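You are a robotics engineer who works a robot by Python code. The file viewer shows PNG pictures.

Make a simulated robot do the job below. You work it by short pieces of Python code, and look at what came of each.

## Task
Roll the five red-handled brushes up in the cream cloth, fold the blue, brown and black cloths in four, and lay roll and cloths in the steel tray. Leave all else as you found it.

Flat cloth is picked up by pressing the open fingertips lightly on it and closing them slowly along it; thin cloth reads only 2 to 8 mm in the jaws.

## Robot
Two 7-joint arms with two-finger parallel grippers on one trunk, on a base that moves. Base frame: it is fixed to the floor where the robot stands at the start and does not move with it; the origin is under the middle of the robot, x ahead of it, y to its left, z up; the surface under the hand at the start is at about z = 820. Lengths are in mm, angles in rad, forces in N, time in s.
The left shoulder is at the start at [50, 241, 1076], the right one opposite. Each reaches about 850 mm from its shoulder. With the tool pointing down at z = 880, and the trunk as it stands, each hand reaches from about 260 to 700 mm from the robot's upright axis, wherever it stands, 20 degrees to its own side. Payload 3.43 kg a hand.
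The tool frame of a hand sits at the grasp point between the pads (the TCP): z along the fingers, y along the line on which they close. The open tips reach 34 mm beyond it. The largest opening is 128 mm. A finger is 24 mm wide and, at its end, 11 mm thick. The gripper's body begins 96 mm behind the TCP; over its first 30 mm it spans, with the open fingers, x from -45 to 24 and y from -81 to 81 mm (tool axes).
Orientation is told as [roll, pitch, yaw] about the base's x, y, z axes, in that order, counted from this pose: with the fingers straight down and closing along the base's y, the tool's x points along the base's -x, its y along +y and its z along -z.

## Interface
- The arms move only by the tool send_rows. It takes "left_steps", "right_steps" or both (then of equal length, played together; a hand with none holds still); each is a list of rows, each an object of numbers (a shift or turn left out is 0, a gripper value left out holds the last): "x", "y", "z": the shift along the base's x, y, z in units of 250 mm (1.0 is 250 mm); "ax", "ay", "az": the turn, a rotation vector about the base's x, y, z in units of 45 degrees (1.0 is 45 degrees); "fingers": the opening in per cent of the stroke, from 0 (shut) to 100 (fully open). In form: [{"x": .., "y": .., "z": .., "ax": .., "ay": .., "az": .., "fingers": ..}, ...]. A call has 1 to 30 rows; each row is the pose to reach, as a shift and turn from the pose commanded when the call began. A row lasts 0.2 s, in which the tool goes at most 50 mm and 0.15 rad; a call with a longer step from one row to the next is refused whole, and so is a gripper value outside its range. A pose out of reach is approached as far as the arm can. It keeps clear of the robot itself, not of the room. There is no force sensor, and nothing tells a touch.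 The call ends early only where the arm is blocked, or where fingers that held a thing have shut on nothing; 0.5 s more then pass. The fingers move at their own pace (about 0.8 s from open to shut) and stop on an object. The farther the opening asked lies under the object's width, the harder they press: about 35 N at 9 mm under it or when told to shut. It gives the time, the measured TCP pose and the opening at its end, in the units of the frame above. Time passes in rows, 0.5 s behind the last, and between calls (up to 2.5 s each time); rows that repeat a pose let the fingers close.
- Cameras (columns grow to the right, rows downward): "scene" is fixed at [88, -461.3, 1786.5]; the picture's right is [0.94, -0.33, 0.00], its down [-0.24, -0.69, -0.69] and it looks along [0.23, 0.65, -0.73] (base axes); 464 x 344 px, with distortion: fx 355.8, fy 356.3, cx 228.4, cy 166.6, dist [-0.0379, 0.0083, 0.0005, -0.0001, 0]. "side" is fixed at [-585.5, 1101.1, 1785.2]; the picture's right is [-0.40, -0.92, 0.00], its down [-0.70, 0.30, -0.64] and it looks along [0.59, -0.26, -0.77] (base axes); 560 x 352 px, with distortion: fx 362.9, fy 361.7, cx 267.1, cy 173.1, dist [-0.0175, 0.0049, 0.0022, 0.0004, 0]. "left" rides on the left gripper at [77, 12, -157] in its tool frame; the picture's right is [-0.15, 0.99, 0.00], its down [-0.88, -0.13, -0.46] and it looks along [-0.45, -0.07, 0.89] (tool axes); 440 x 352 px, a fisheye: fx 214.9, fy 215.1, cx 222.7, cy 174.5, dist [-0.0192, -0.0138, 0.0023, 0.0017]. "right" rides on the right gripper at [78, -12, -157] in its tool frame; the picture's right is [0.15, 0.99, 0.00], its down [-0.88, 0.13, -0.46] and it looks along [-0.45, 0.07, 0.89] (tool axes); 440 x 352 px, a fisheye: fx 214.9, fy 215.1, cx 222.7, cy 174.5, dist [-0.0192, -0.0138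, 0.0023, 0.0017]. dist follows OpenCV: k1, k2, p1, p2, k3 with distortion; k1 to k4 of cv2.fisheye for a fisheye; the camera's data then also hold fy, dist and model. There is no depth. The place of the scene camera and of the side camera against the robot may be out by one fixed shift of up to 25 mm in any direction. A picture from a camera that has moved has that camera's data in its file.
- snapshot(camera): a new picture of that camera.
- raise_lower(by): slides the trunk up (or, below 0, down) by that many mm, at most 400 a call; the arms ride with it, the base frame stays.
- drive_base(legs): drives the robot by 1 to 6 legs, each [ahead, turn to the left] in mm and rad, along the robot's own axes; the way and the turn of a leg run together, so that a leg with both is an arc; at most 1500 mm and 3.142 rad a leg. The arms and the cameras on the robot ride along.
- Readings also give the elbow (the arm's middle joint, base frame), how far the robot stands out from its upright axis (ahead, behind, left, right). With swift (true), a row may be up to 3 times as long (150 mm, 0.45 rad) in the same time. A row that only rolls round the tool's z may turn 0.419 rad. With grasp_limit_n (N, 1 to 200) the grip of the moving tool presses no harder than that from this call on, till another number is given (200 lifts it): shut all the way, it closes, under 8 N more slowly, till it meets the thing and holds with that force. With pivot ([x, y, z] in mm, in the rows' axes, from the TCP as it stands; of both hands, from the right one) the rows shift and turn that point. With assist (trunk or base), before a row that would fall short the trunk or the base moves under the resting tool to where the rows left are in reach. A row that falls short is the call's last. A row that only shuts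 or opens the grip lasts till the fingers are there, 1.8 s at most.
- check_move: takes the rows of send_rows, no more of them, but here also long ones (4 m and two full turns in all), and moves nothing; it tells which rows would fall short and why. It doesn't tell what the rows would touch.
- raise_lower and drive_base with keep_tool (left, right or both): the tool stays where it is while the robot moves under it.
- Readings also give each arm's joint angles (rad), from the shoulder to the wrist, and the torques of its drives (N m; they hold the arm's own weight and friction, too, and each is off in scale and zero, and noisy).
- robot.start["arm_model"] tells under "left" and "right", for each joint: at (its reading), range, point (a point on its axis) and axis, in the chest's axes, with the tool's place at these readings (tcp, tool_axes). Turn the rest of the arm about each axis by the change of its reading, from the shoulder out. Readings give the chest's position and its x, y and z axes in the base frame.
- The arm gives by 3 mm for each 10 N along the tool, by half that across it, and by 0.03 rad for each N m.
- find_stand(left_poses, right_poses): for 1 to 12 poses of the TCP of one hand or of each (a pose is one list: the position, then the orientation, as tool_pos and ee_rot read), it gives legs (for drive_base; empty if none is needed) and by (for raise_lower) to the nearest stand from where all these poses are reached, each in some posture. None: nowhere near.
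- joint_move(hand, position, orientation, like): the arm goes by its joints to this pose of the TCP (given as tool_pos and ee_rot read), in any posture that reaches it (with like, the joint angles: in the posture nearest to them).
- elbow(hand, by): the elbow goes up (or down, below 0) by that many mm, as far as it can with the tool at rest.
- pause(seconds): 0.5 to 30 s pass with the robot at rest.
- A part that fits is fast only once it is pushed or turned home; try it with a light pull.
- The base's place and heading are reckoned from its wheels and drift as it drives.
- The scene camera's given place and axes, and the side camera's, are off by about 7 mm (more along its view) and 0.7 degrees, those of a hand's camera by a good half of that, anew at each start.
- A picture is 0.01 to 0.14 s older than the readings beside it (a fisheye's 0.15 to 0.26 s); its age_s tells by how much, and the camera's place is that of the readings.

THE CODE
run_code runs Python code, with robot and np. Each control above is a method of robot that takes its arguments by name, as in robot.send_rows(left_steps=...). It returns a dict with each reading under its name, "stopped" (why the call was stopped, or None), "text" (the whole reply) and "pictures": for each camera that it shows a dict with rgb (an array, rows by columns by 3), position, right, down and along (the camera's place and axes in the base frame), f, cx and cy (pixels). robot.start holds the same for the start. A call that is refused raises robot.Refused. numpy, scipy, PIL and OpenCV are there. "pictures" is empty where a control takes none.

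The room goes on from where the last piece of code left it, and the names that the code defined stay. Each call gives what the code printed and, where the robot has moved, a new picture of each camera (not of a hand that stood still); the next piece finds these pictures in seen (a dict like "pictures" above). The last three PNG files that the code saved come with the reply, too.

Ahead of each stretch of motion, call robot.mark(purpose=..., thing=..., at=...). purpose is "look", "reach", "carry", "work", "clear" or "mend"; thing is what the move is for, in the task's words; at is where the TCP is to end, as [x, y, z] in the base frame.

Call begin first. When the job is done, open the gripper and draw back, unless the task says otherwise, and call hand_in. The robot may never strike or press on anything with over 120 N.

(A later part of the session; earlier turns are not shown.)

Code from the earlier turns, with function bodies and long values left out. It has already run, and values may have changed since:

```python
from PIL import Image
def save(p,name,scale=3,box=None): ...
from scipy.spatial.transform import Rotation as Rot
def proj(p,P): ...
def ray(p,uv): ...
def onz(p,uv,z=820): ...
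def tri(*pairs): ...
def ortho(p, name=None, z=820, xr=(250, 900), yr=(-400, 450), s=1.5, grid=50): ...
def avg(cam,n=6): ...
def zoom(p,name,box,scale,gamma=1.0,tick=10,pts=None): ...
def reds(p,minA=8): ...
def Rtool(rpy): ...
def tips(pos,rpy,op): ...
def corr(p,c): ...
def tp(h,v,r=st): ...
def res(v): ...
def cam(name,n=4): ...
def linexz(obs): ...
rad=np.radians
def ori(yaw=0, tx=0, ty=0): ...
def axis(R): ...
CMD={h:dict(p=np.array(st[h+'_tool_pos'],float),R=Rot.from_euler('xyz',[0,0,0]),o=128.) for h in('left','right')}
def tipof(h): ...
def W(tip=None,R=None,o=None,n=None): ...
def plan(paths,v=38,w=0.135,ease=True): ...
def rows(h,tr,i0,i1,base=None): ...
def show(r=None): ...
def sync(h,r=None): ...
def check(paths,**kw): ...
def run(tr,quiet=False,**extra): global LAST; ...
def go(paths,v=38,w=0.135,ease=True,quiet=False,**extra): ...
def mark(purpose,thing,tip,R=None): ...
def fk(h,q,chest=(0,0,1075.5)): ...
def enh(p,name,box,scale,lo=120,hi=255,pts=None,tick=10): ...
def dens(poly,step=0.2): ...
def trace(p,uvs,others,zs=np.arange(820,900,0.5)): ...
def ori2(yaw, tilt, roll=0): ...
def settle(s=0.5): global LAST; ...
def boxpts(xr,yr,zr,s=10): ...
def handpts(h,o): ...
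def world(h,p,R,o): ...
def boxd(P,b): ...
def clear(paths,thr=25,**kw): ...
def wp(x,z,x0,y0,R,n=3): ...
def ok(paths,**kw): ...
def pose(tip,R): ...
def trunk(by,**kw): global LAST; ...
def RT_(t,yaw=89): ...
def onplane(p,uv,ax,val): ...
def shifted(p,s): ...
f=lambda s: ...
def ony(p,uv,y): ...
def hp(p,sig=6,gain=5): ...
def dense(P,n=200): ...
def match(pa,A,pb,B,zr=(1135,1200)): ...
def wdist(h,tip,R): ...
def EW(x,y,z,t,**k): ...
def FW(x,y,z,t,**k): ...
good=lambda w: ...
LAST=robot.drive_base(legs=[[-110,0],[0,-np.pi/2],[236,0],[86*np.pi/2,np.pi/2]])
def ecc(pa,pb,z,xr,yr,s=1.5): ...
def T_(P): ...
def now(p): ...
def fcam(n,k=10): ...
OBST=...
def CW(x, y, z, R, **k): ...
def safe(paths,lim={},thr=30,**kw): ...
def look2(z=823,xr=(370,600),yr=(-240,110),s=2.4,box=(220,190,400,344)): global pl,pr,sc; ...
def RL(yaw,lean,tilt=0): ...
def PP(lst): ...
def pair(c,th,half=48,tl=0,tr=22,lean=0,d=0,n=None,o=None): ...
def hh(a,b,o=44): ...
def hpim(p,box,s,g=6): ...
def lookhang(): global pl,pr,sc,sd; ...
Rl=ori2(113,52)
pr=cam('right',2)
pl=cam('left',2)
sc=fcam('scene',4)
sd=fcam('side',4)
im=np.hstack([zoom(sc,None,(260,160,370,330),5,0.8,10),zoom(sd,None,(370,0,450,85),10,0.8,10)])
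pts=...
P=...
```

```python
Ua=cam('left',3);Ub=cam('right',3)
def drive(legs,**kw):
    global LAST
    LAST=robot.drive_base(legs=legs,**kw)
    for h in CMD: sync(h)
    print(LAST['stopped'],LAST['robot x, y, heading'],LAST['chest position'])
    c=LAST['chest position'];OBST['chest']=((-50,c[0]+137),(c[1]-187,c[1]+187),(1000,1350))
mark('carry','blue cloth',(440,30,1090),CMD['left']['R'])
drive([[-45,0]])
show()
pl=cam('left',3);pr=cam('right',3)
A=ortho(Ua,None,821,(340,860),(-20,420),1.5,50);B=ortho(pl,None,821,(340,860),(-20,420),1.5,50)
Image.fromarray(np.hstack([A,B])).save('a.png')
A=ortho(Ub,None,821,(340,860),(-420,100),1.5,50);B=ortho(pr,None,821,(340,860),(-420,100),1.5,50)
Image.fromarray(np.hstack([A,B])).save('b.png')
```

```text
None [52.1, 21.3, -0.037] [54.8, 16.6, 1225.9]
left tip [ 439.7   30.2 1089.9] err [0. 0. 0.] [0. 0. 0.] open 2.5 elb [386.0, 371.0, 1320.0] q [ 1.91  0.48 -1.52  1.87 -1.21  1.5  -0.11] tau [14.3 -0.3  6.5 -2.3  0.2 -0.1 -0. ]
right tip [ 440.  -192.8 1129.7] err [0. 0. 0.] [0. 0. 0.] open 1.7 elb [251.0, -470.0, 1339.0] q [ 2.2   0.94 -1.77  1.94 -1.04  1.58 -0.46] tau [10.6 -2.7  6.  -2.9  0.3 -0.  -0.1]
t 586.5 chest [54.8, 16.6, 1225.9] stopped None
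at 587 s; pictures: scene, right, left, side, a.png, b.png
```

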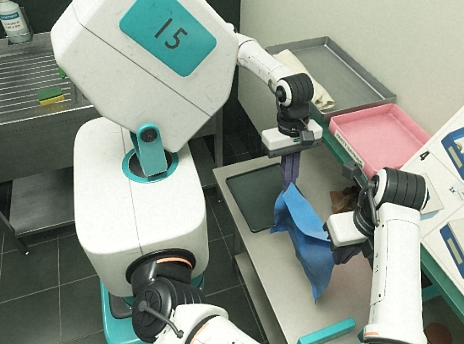

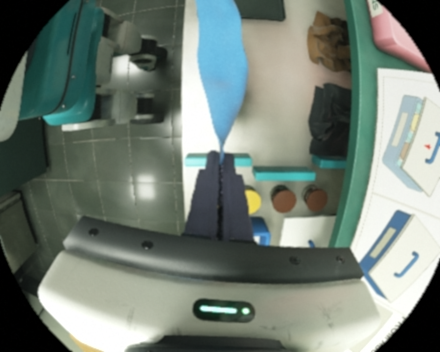

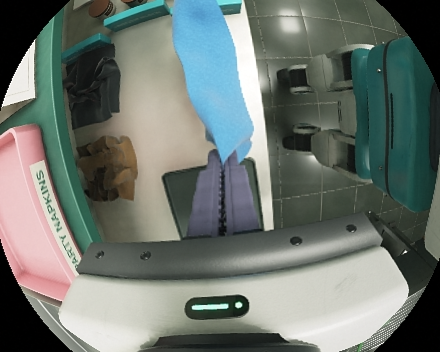

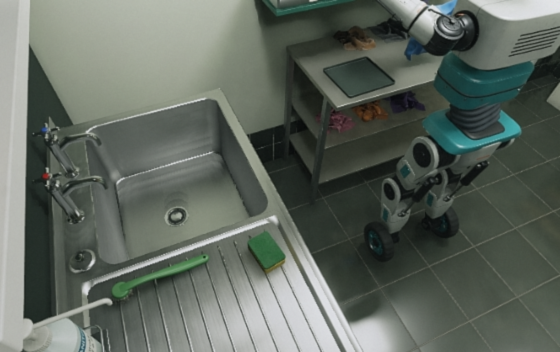

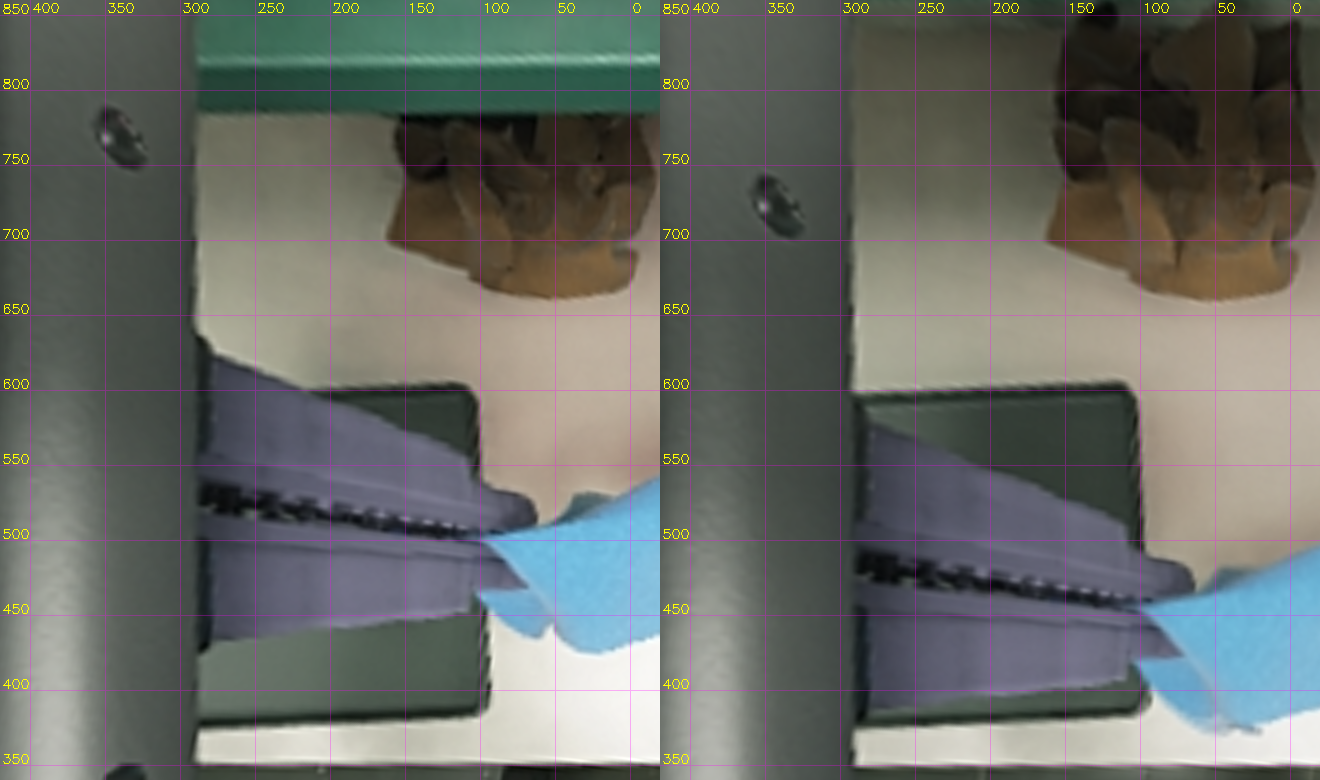

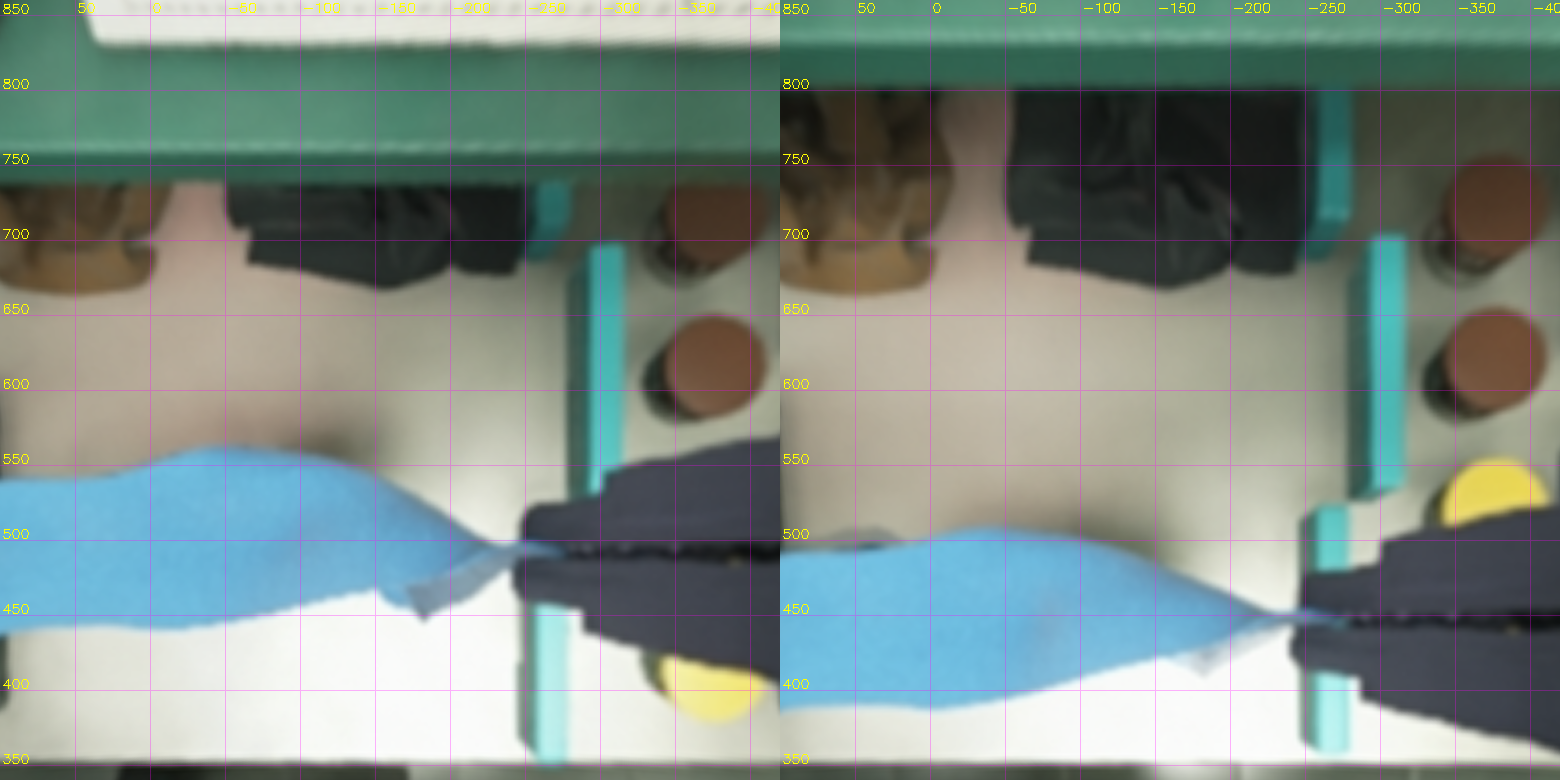

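```python
def Ry(a): return Rot.from_euler('y',rad(a))
pts=[(338,1100,12,4),(333,1010,18,3),(400,985,8,3),(470,958,-8,3),(528,938,-20,3)]
P={'right':[W((x,-196,z),Ry(l)*ori2(-95,10),n=n) for x,z,l,n in pts]+[W(n=2)],
   'left':[W((x,37,z-48),Ry(l)*ori2(90,10),n=n) for x,z,l,n in pts]+[W(n=2)]}
safe(P,thr=45)
mark('work','blue cloth',P['left'][4]['tip'],P['left'][4]['R'])
go(P,quiet=True)
look2(z=822,xr=(340,600),yr=(-250,110),s=2.3)
print(LAST['left_opening'],LAST['right_opening'])
```

```text
clearance {'hands': (103.8, 0), 'right-shelf': (31.8, 14)} of 18
18 rows: every row is in reach
2.5 1.7
at 594 s; pictures: scene, right, left, side, b.png, a.png
```

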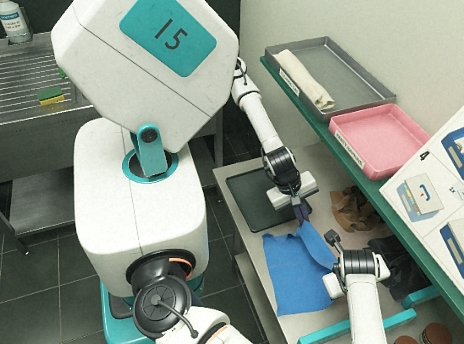

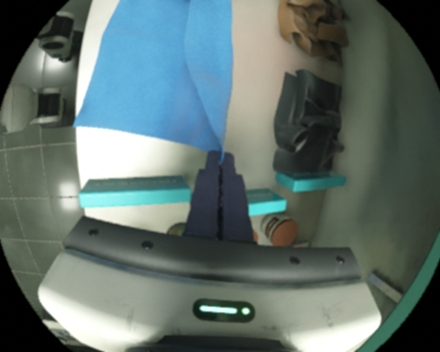

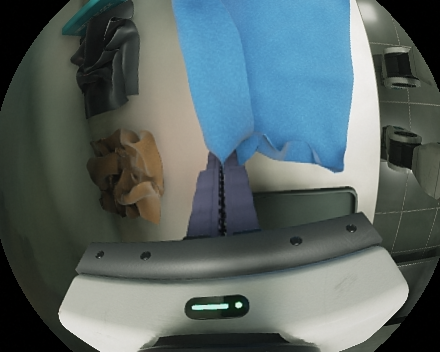

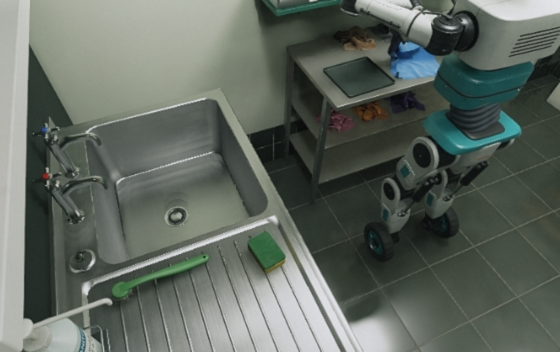

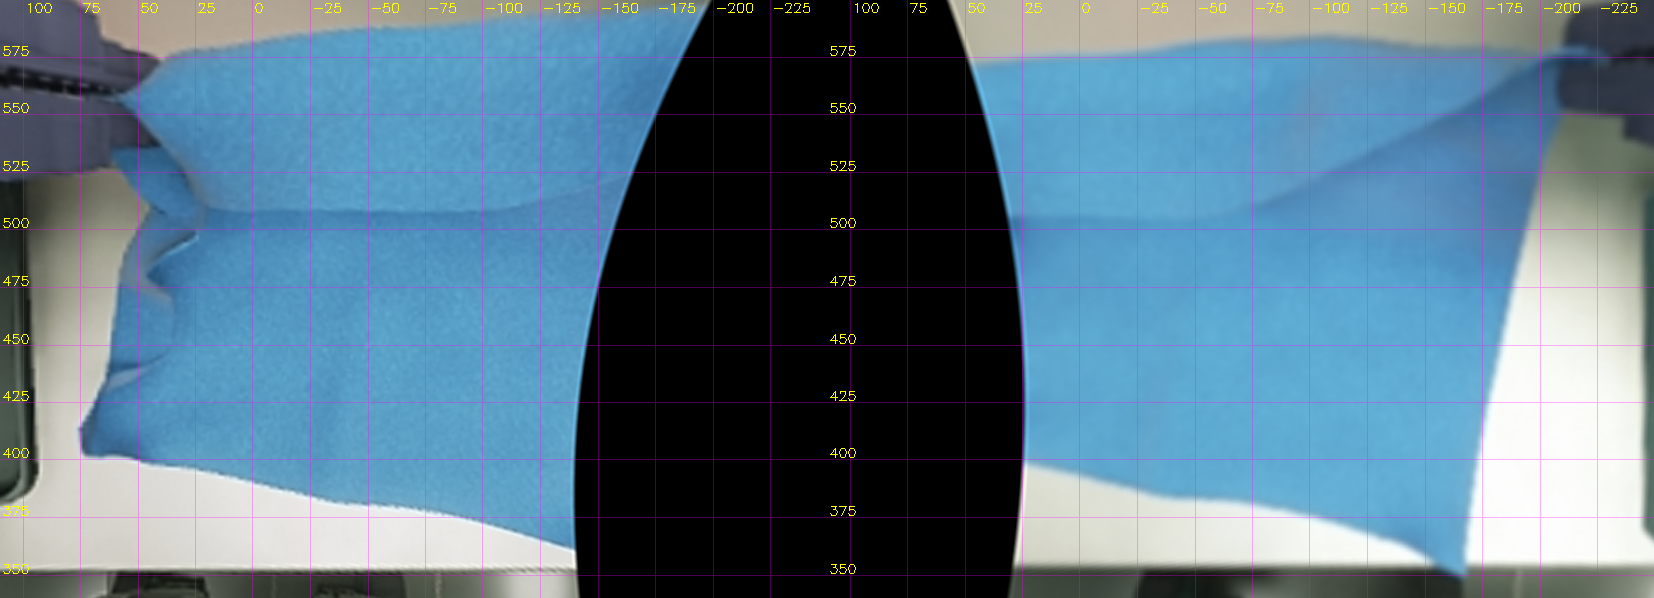

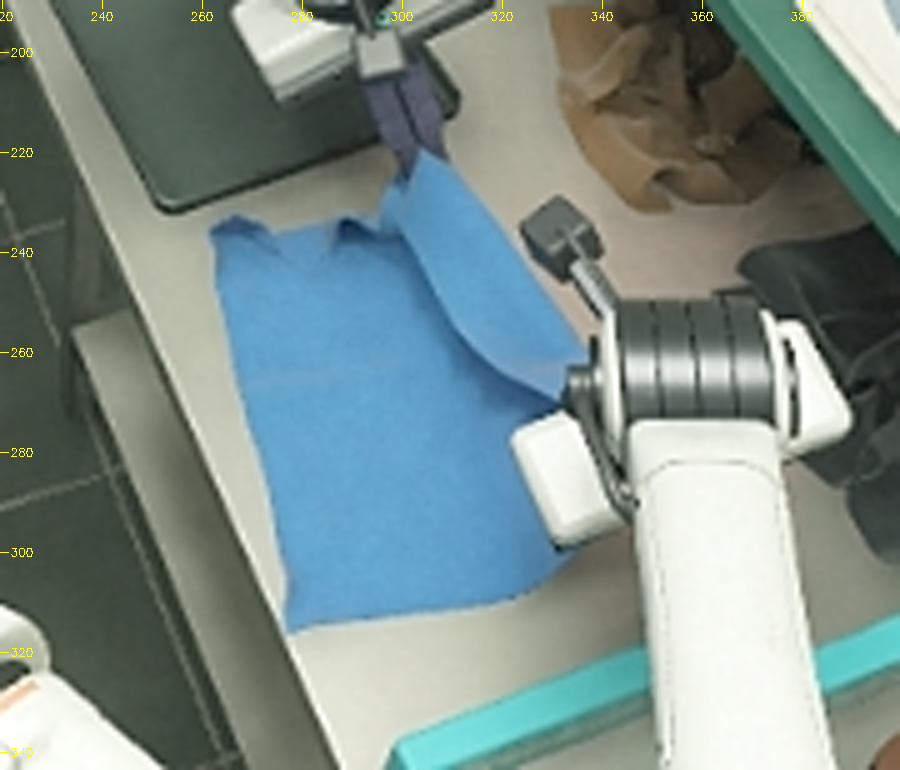

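```python
P={'right':[W((582,-214,884),Ry(-28)*ori2(-95,8),n=3),W((634,-230,833),Ry(-36)*ori2(-95,5),n=4),W(n=2),W(n=3),W(n=4),W(n=2)],
   'left':[W((582,19,856),Ry(-28)*ori2(90,8),n=3),W((628,3,833),Ry(-38)*ori2(90,5),n=4),W((630,3,840),o=20,n=2),W((603,8,875),Ry(-32)*ori2(90,5),o=26,n=3),W((520,40,905),Ry(-12)*ori2(45,0),o=30,n=4),W(n=2)]}
safe(P,thr=45)
mark('mend','blue cloth',P['left'][1]['tip'],P['left'][1]['R'])
go(P,quiet=True)
look2(z=823,xr=(340,680),yr=(-260,120),s=2.1)
zoom(pl,'c.png',(100,0,340,240),4.4,0.9,20)
print(LAST['left_opening'],LAST['right_opening'])
```

```text
clearance {'hands': (74.4, 6), 'right-shelf': (31.5, 1), 'right-blk1': (0.0, 6), 'right-blk2': (13.5, 6), 'right-blk3': (42.4, 20), 'right-table': (5.1, 6), 'left-shelf': (24.5, 20), 'left-table': (4.5, 7)} of 21
Traceback (most recent call last):
  File "code193", line 3, in <module>
    safe(P,thr=45)
    ~~~~^^^^^^^^^^
  File "code147", line 13, in safe
    assert v>=l,(k,v,i)
           ^^^^
AssertionError: ('right-blk1', 0.0, 6)
at 594 s; pictures: none, as the robot has not moved
```

```python
P={'right':[W((578,-212,886),Ry(-26)*ori2(-95,4),n=3),W((630,-226,835),Ry(-27)*ori2(-95,0),n=4),W(n=2),W(n=3),W(n=4),W(n=2)],
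   'left':[W((580,21,857),Ry(-28)*ori2(90,8),n=3),W((626,7,833),Ry(-38)*ori2(90,5),n=4),W((628,7,840),o=20,n=2),W((600,12,875),Ry(-32)*ori2(90,5),o=26,n=3),W((515,40,905),Ry(-12)*ori2(45,0),o=30,n=4),W(n=2)]}
safe(P,thr=45)
mark('mend','blue cloth',P['left'][1]['tip'],P['left'][1]['R'])
go(P,quiet=True)
look2(z=823,xr=(340,680),yr=(-260,120),s=2.1)
zoom(pl,'c.png',(100,0,340,240),4.4,0.9,20)
print(LAST['left_opening'],LAST['right_opening'])
```

```text
clearance {'hands': (59.9, 9), 'right-shelf': (28.4, 1), 'right-blk1': (19.1, 20), 'right-blk2': (32.3, 6), 'right-table': (9.6, 20), 'left-shelf': (27.4, 15), 'left-table': (4.5, 7)} of 21
21 rows: every row is in reach
28.6 1.7
at 598 s; pictures: scene, right, left, side, b.png, a.png, c.png
```

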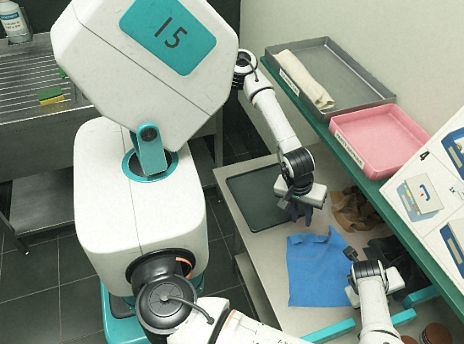

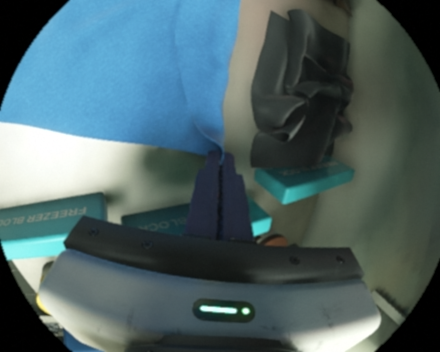

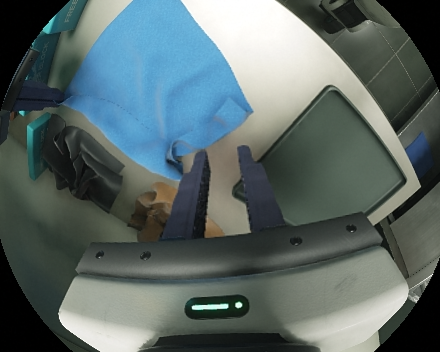

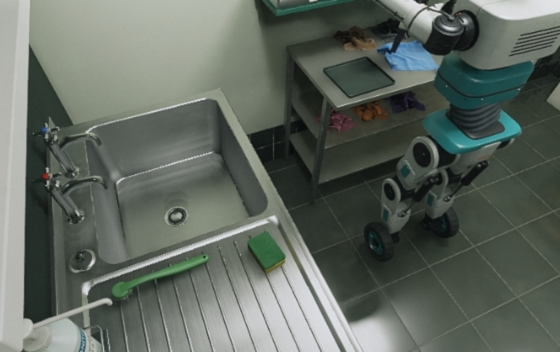

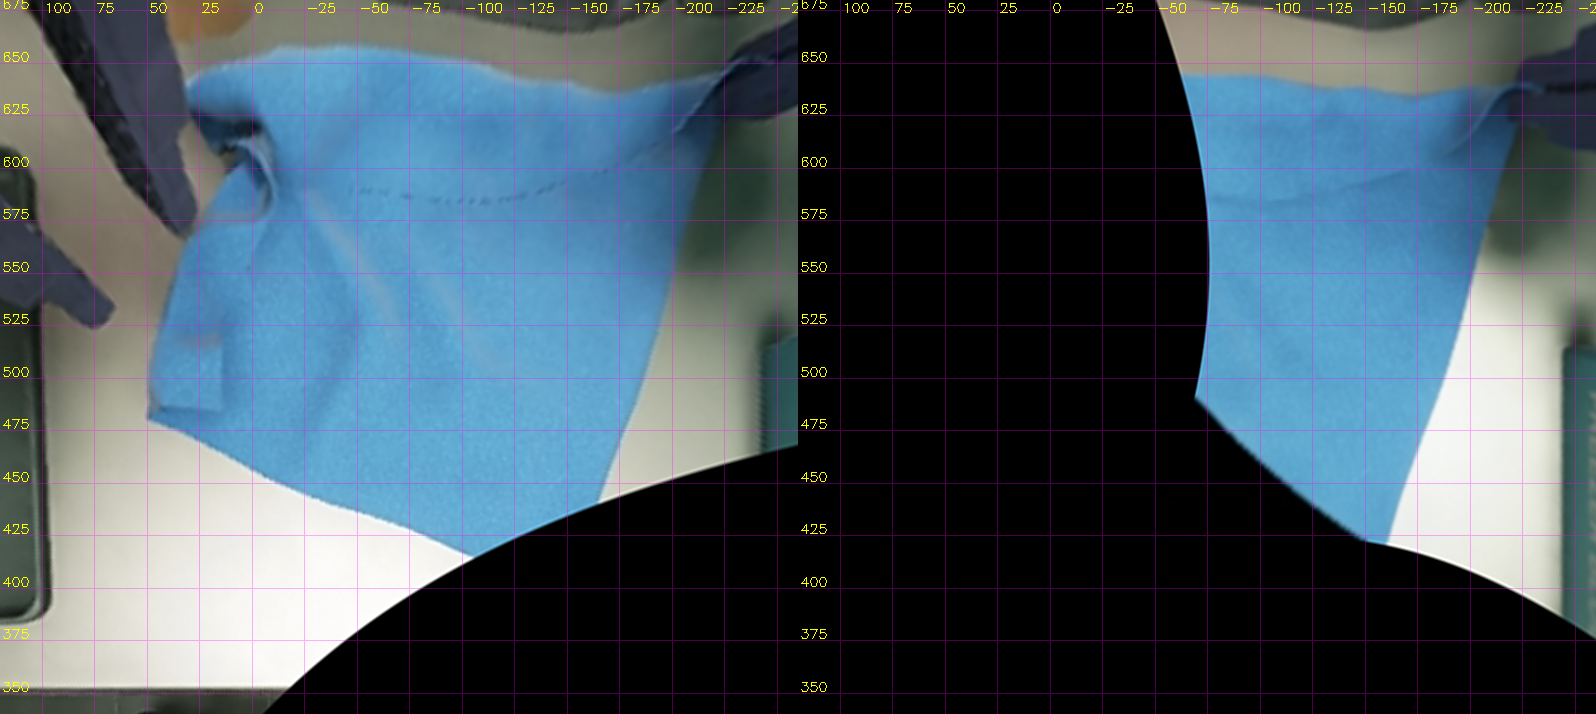

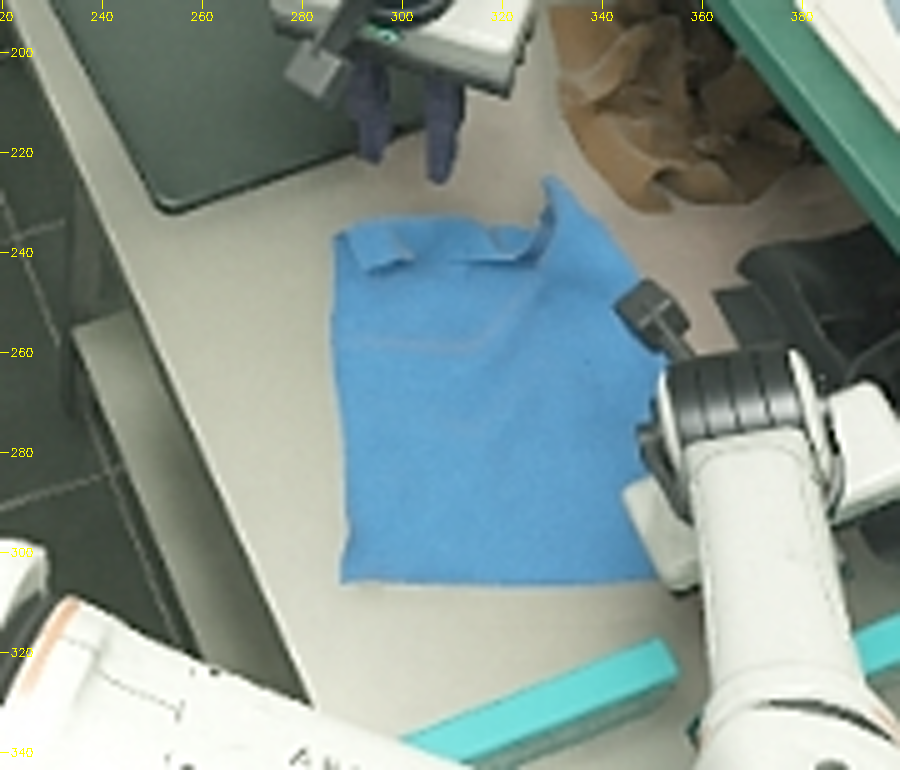

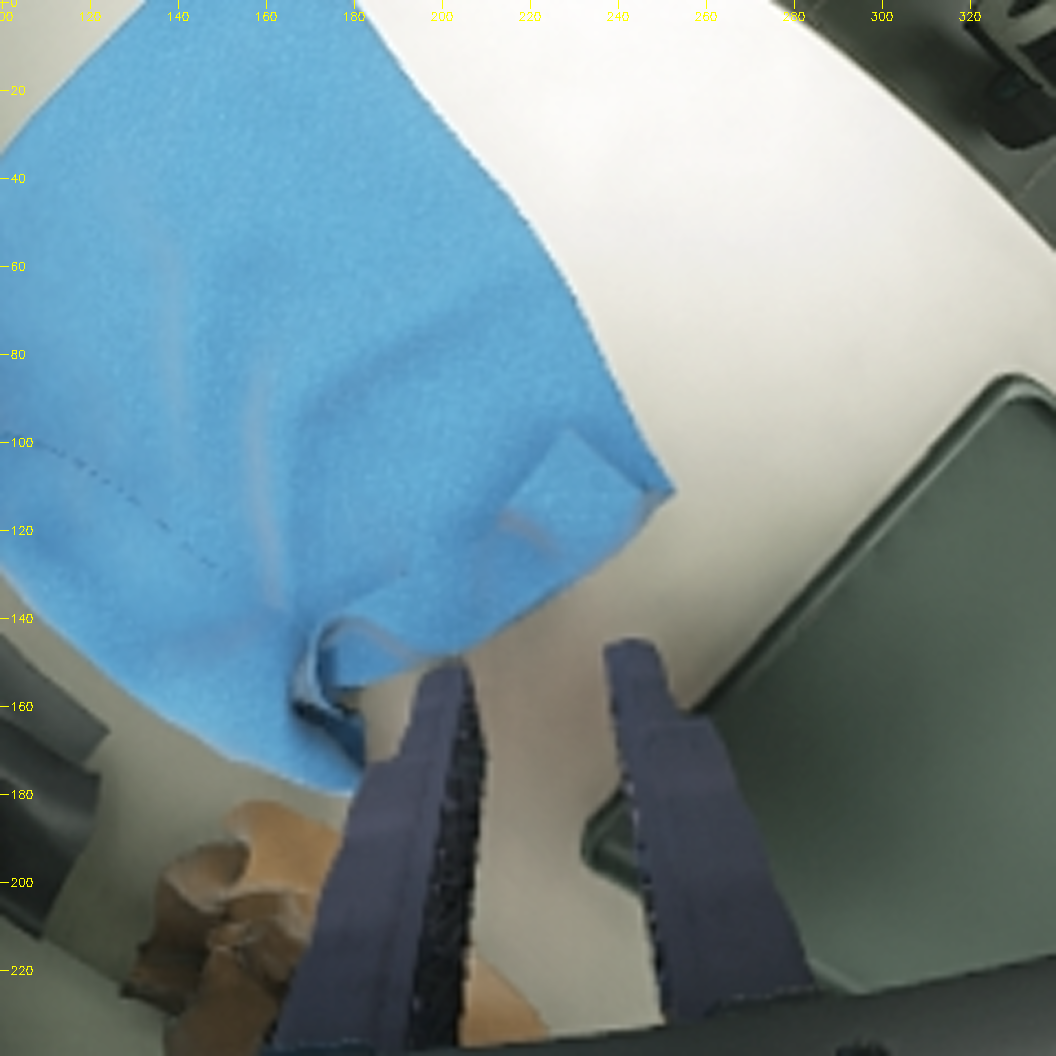

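```python
br=onz(sc,(287.7,306),821);print(br)
Rl=ori2(70,25)
P={'left':[W((470,-40,900),ori2(58,12),o=34),W((412,-128,868),Rl,o=34),W(n=2)]}
safe(P,thr=45)
mark('reach','blue cloth',(412,-128,868),Rl)
go(P,quiet=True)
pl=cam('left',3)
ortho(pl,'a.png',821.5,(350,480),(-200,-80),7,10)
```

```text
[ 395.05356205 -148.47864349  821.        ]
clearance {'hands': (13.2, 6), 'left-shelf': (26.4, 0), 'left-table': (42.9, 7)} of 10
10 rows: every row is in reach
at 601 s; pictures: scene, left, side, a.png
```

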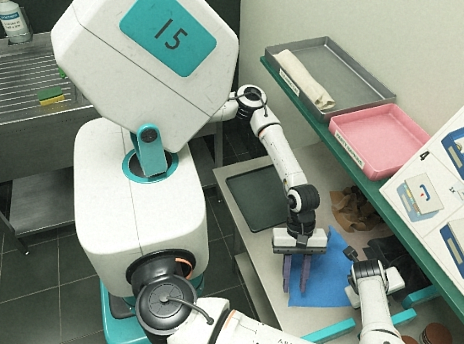

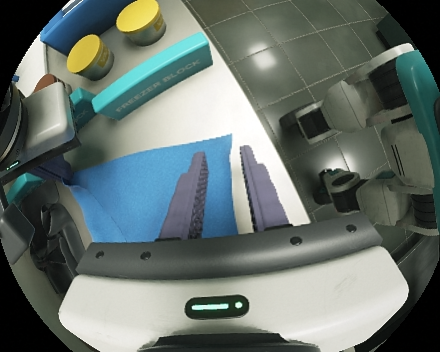

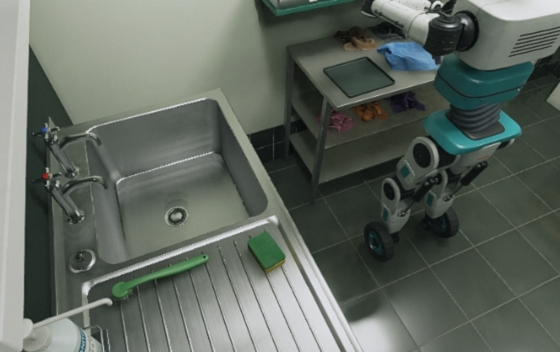

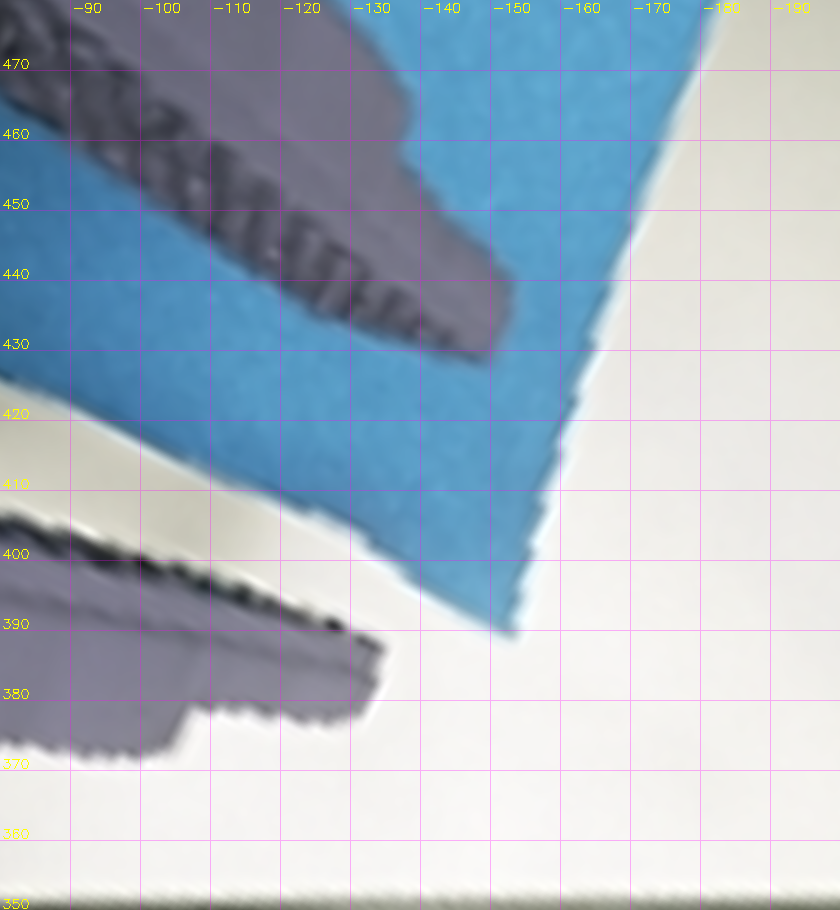

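```python
def LW(x,y,z,R,**k):
    # waypoint by the lowest fingertip edge, whichever side it is on
    e=R.apply([1,0,0]);e=e if e[2]<0 else -e
    if abs(e[2])<0.02: return W((x,y,z),R,**k)
    return W(np.array([x,y,z])-12*e,R,**k)
Rl=ori2(70,22);u=np.array([0.94,-0.342]);v=np.array([0.342,0.94]);q=np.array([392,-152.5])+15*u+21*v
P={'left':[LW(q[0],q[1],838,Rl,o=34,n=2),LW(q[0],q[1],820.4,Rl,n=3),W(n=1),W(o=0,n=8),W(n=2)]}
safe(P,thr=45)
mark('reach','blue cloth',P['left'][1]['tip'],Rl)
go(P)
pl=cam('left',3);zoom(pl,'a.png',(150,90,290,220),7,0.9,10)
```

```text
clearance {'hands': (12.9, 2), 'left-table': (0.4, 15)} of 16
16 rows: every row is in reach
left tip [ 410.  -149.1  826.4] err [ 0.3 -0.6  1.5] [-0.2 -0.4  0.1] open 4.6 elb [417.0, 232.0, 1169.0] q [ 1.41  0.02 -1.86  1.49 -1.55  0.91 -0.45] tau [12.5 -1.8  5.   1.3  0.6  0.2  0.1]
right tip [ 628.  -225.1  835. ] err [-1.9  0.8  0.1] [0.  0.2 0.2] open 1.7 elb [334.0, -425.0, 1221.0] q [ 1.59  0.72 -2.09  1.68 -2.12  0.84 -0.26] tau [15.8  0.6  6.8 -1.7 -0.8 -0.1  0. ]
t 609.2 chest [53.9, 16.7, 1225.1] stopped None
at 609 s; pictures: scene, left, side, a.png
```

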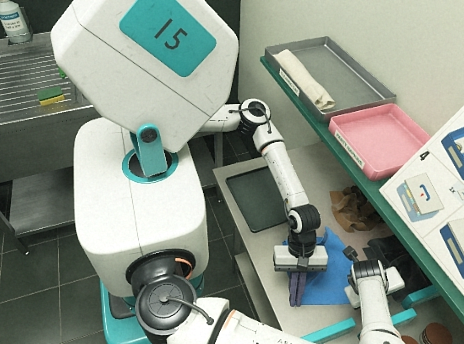

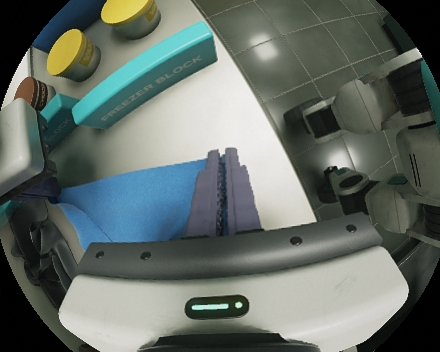

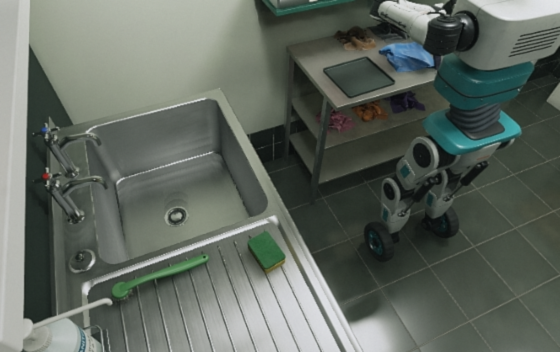

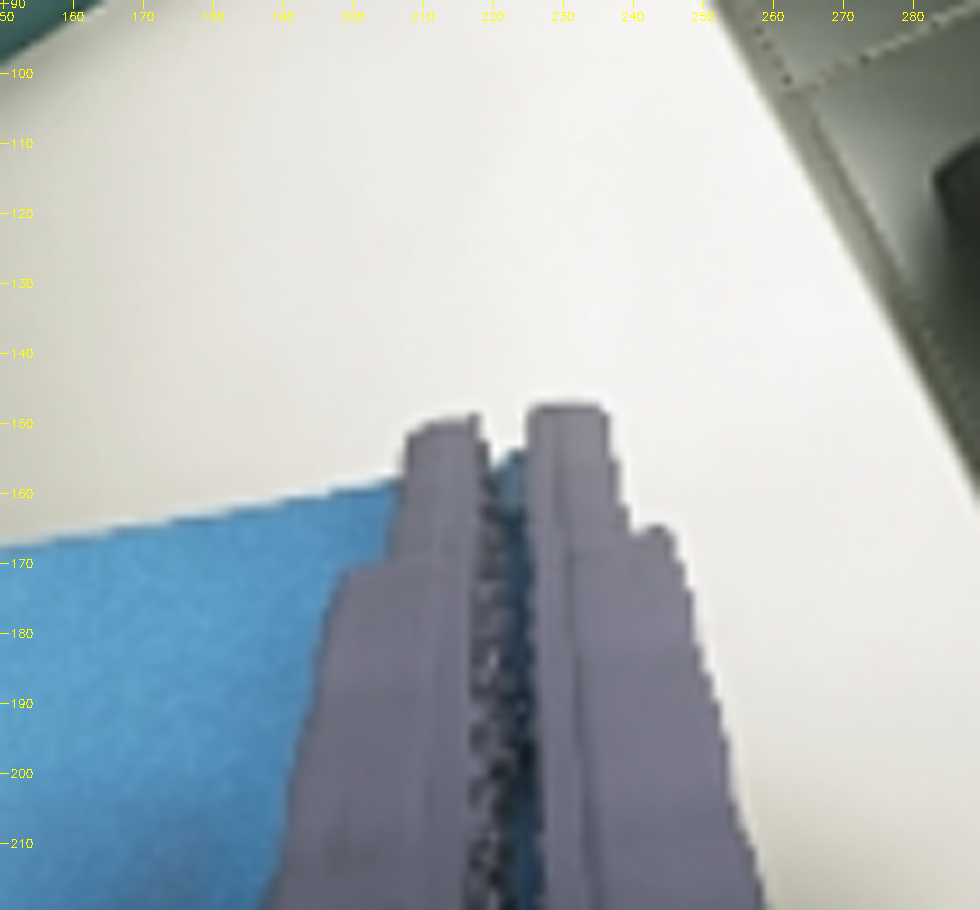

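```python
P={'left':[W((404,-124,880),ori2(64,18),n=4),W((398,-38,1000),ori2(35,6),n=5),W((410,30,1125),ori2(3,-2),n=5),W(n=2)],
   'right':[W((612,-213,890),Ry(-27)*ori2(-103,0),n=4),W((542,-212,1005),Ry(-20)*ori2(-135,0),n=5),W((425,-196,1125),Ry(-2)*ori2(-172,0),n=5),W(n=2)]}
safe(P,thr=45)
mark('carry','blue cloth',(410,30,1125),ori2(3,-2))
go(P,quiet=True);settle(1.0)
pr=cam('right',2);pl=cam('left',2);sc=fcam('scene',4);sd=fcam('side',4)
im=np.hstack([zoom(pl,None,(40,60,260,210),3.8,0.9,20),zoom(pr,None,(40,60,260,210),3.8,0.9,20)]);Image.fromarray(im).save('a.png')
im=np.hstack([zoom(sc,None,(250,160,360,330),5,0.8,10),zoom(sd,None,(380,0,460,85),10,0.8,10)]);Image.fromarray(im).save('c.png')
print(LAST['left_opening'],LAST['right_opening'])
```

```text
clearance {'hands': (15.4, 5), 'left-table': (9.8, 0), 'right-shelf': (0.0, 5), 'right-card': (12.1, 5), 'right-blk1': (27.8, 0), 'right-blk2': (36.8, 0), 'right-table': (18.6, 0)} of 17
Traceback (most recent call last):
  File "code197", line 3, in <module>
    safe(P,thr=45)
    ~~~~^^^^^^^^^^
  File "code147", line 13, in safe
    assert v>=l,(k,v,i)
           ^^^^
AssertionError: ('right-shelf', 0.0, 5)
at 609 s; pictures: none, as the robot has not moved
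```

```python
P={'left':[W((402,-118,875),ori2(64,18),n=4),W((385,-42,965),ori2(38,8),n=4),W((398,12,1060),ori2(18,2),n=4),W((408,30,1125),ori2(3,-2),n=4),W(n=2)],
   'right':[W((606,-214,880),Ry(-27)*ori2(-98,3),n=4),W((528,-216,965),Ry(-22)*ori2(-108,8),n=4),W((455,-206,1060),Ry(-10)*ori2(-135,8),n=4),W((420,-196,1125),Ry(-2)*ori2(-168,0),n=4),W(n=2)]}
safe(P,thr=45)
mark('carry','blue cloth',(408,30,1125),ori2(3,-2))
go(P,quiet=True);settle(1.0)
pr=cam('right',2);pl=cam('left',2);sc=fcam('scene',4);sd=fcam('side',4)
im=np.hstack([zoom(pl,None,(40,60,260,210),3.8,0.9,20),zoom(pr,None,(40,60,260,210),3.8,0.9,20)]);Image.fromarray(im).save('a.png')
im=np.hstack([zoom(sc,None,(250,160,360,330),5,0.8,10),zoom(sd,None,(380,0,460,85),10,0.8,10)]);Image.fromarray(im).save('c.png')
print(LAST['left_opening'],LAST['right_opening'])
```

```text
clearance {'hands': (7.8, 3), 'left-table': (8.9, 0), 'right-shelf': (14.9, 5), 'right-card': (38.9, 5), 'right-blk1': (25.6, 0), 'right-blk2': (36.4, 0), 'right-table': (16.8, 0)} of 19
Traceback (most recent call last):
  File "code198", line 3, in <module>
    safe(P,thr=45)
    ~~~~^^^^^^^^^^
  File "code147", line 13, in safe
    assert v>=l,(k,v,i)
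           ^^^^
AssertionError: ('hands', 7.8, 3)
at 609 s; pictures: none, as the robot has not moved
```

```python
P={'left':[W((402,-118,875),Ry(-10)*ori2(64,26),n=4),W((385,-42,965),ori(38,-16,-6),n=4),W((398,12,1060),ori(18,-8,-3),n=4),W((408,30,1125),ori2(3,-2),n=4),W(n=2)],
   'right':[W((606,-214,880),Ry(-26)*ori2(-97,6),n=4),W((526,-216,965),Ry(-22)*ori2(-106,10),n=4),W((455,-206,1060),Ry(-10)*ori2(-135,8),n=4),W((420,-196,1125),Ry(-2)*ori2(-168,0),n=4),W(n=2)]}
safe(P,thr=45)
mark('carry','blue cloth',(408,30,1125),ori2(3,-2))
go(P,quiet=True);settle(1.0)
pr=cam('right',2);pl=cam('left',2);sc=fcam('scene',4);sd=fcam('side',4)
im=np.hstack([zoom(pl,None,(40,60,260,210),3.8,0.9,20),zoom(pr,None,(40,60,260,210),3.8,0.9,20)]);Image.fromarray(im).save('a.png')
im=np.hstack([zoom(sc,None,(250,160,360,330),5,0.8,10),zoom(sd,None,(380,0,460,85),10,0.8,10)]);Image.fromarray(im).save('c.png')
print(LAST['left_opening'],LAST['right_opening'])
```

```text
clearance {'hands': (19.5, 0), 'left-table': (8.3, 0), 'right-shelf': (15.9, 5), 'right-card': (39.8, 5), 'right-blk1': (25.7, 0), 'right-blk2': (35.9, 0), 'right-table': (16.7, 0)} of 20
20 rows: every row is in reach
3.8 1.7
at 616 s; pictures: scene, right, left, side, a.png, c.png
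```

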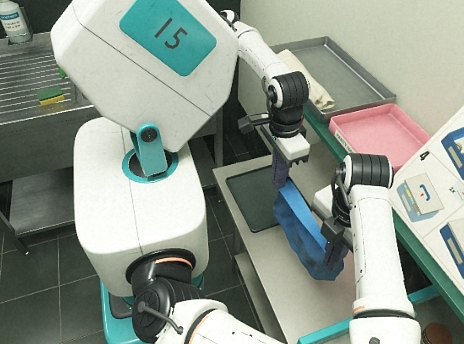

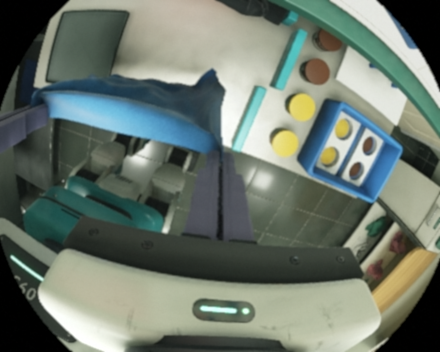

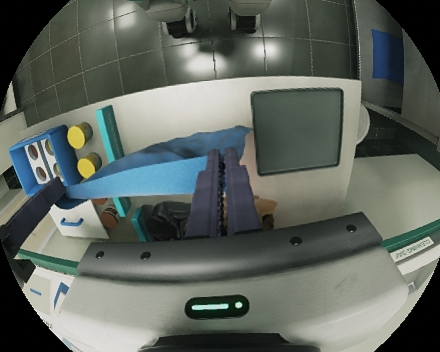

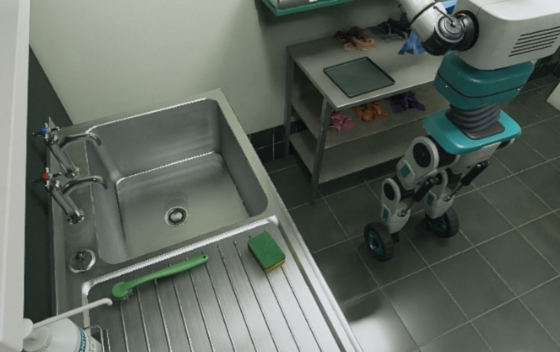

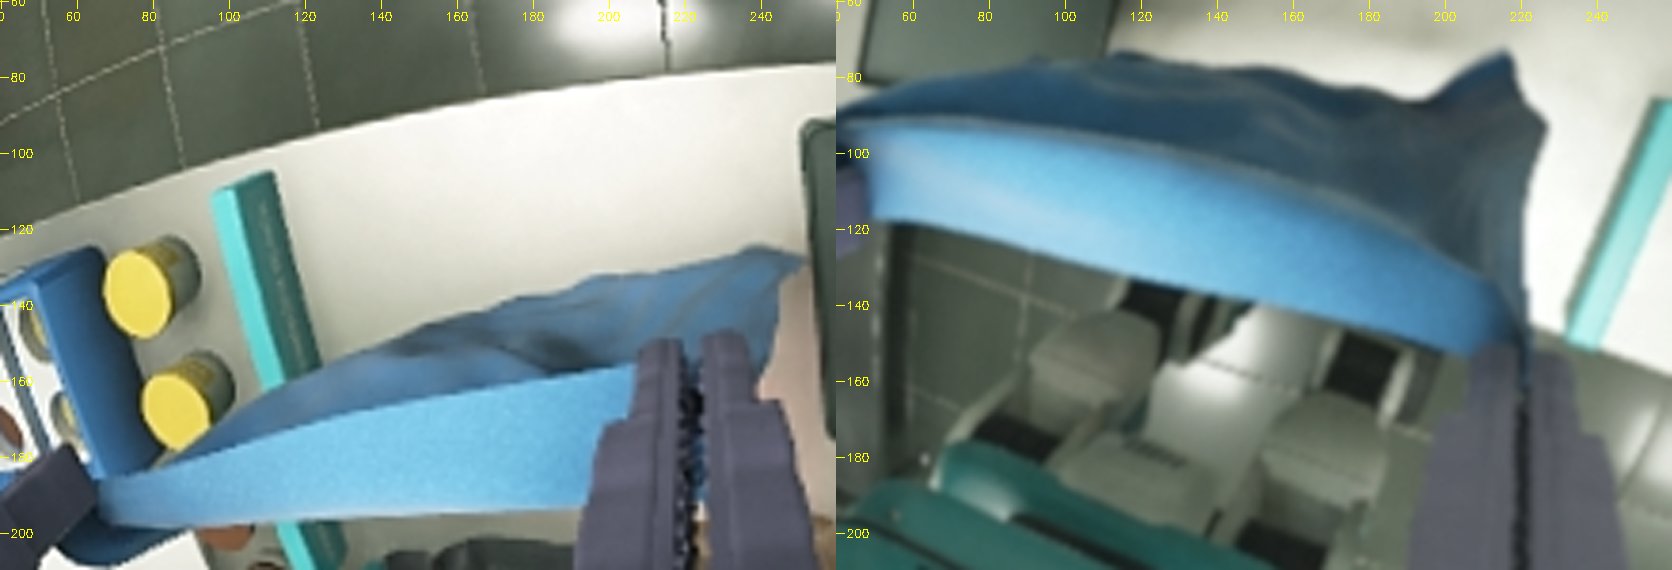

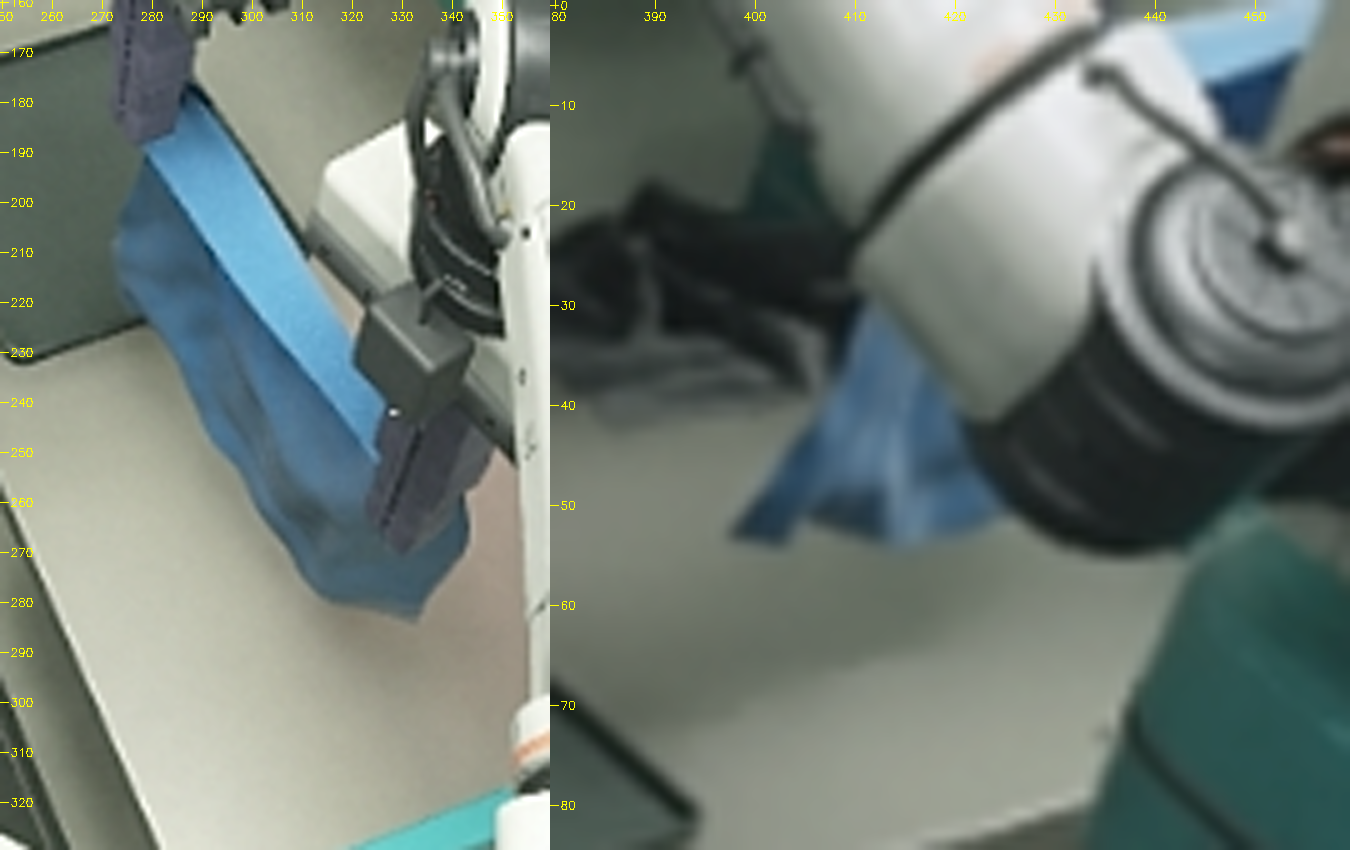

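```python
print('L',tri((sd,(397.5,53)),(pl,(250,128))))
print('R',tri((sc,(333,283)),(pr,(227,93))),tri((sc,(333,283)),(pr,(216,72))),tri((sc,(343,266)),(pr,(216,72))))
pts=[(300,1110,16,5),(288,1010,22,3),(300,975,22,2),(380,972,12,4),(450,968,-4,3),(505,952,-22,3)]
P={'right':[W((x+4,-192,z),Ry(l)*ori2(-170,0),n=n) for x,z,l,n in pts]+[W(n=2)],
   'left':[W((x-4,35,z),Ry(l)*ori2(0,0),n=n) for x,z,l,n in pts]+[W(n=2)]}
clear(P,thr=45);check(P)
```

```text
L (array([441.3,  79.6, 932.6]), [3.0, 3.0])
R (array([ 475.9, -185.6,  976.3]), [2.3, 2.3]) (array([ 506.1, -158.3,  904.4]), [1.1, 1.1]) (array([ 503.6, -162.1, 1005.5]), [2.7, 2.7])
clearance {'hands': (55.5, 0)} of 23
23 rows: every row is in reach
at 616 s; pictures: scene, side
```

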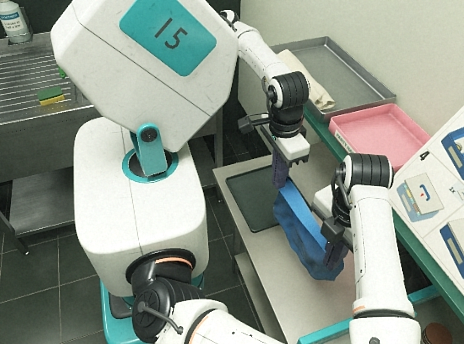

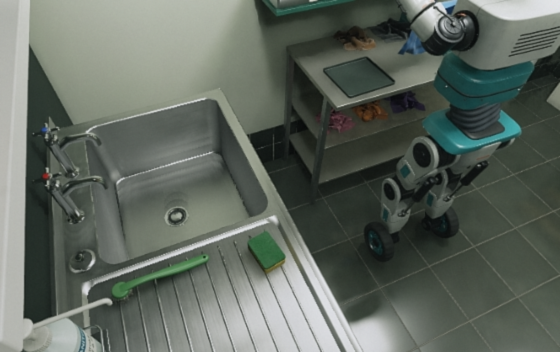

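```python
pts=[(285,1105,20,5),(266,1020,27,3),(285,955,25,3),(375,958,12,4),(450,958,-4,3),(505,948,-22,3)]
P={'right':[W((x,-192,z),Ry(l)*ori2(-170,0),n=n) for x,z,l,n in pts]+[W(n=2)],
   'left':[W((x,35,z),Ry(l)*ori2(0,0),n=n) for x,z,l,n in pts]+[W(n=2)]}
safe(P,thr=45)
mark('work','blue cloth',P['left'][5]['tip'],P['left'][5]['R'])
go(P,quiet=True)
look2(z=822,xr=(320,580),yr=(-250,110),s=2.3)
print(LAST['left_opening'],LAST['right_opening'])
```

```text
clearance {'hands': (55.5, 0)} of 23
23 rows: every row is in reach
3.8 1.7
at 621 s; pictures: scene, right, left, side, b.png, a.png
```

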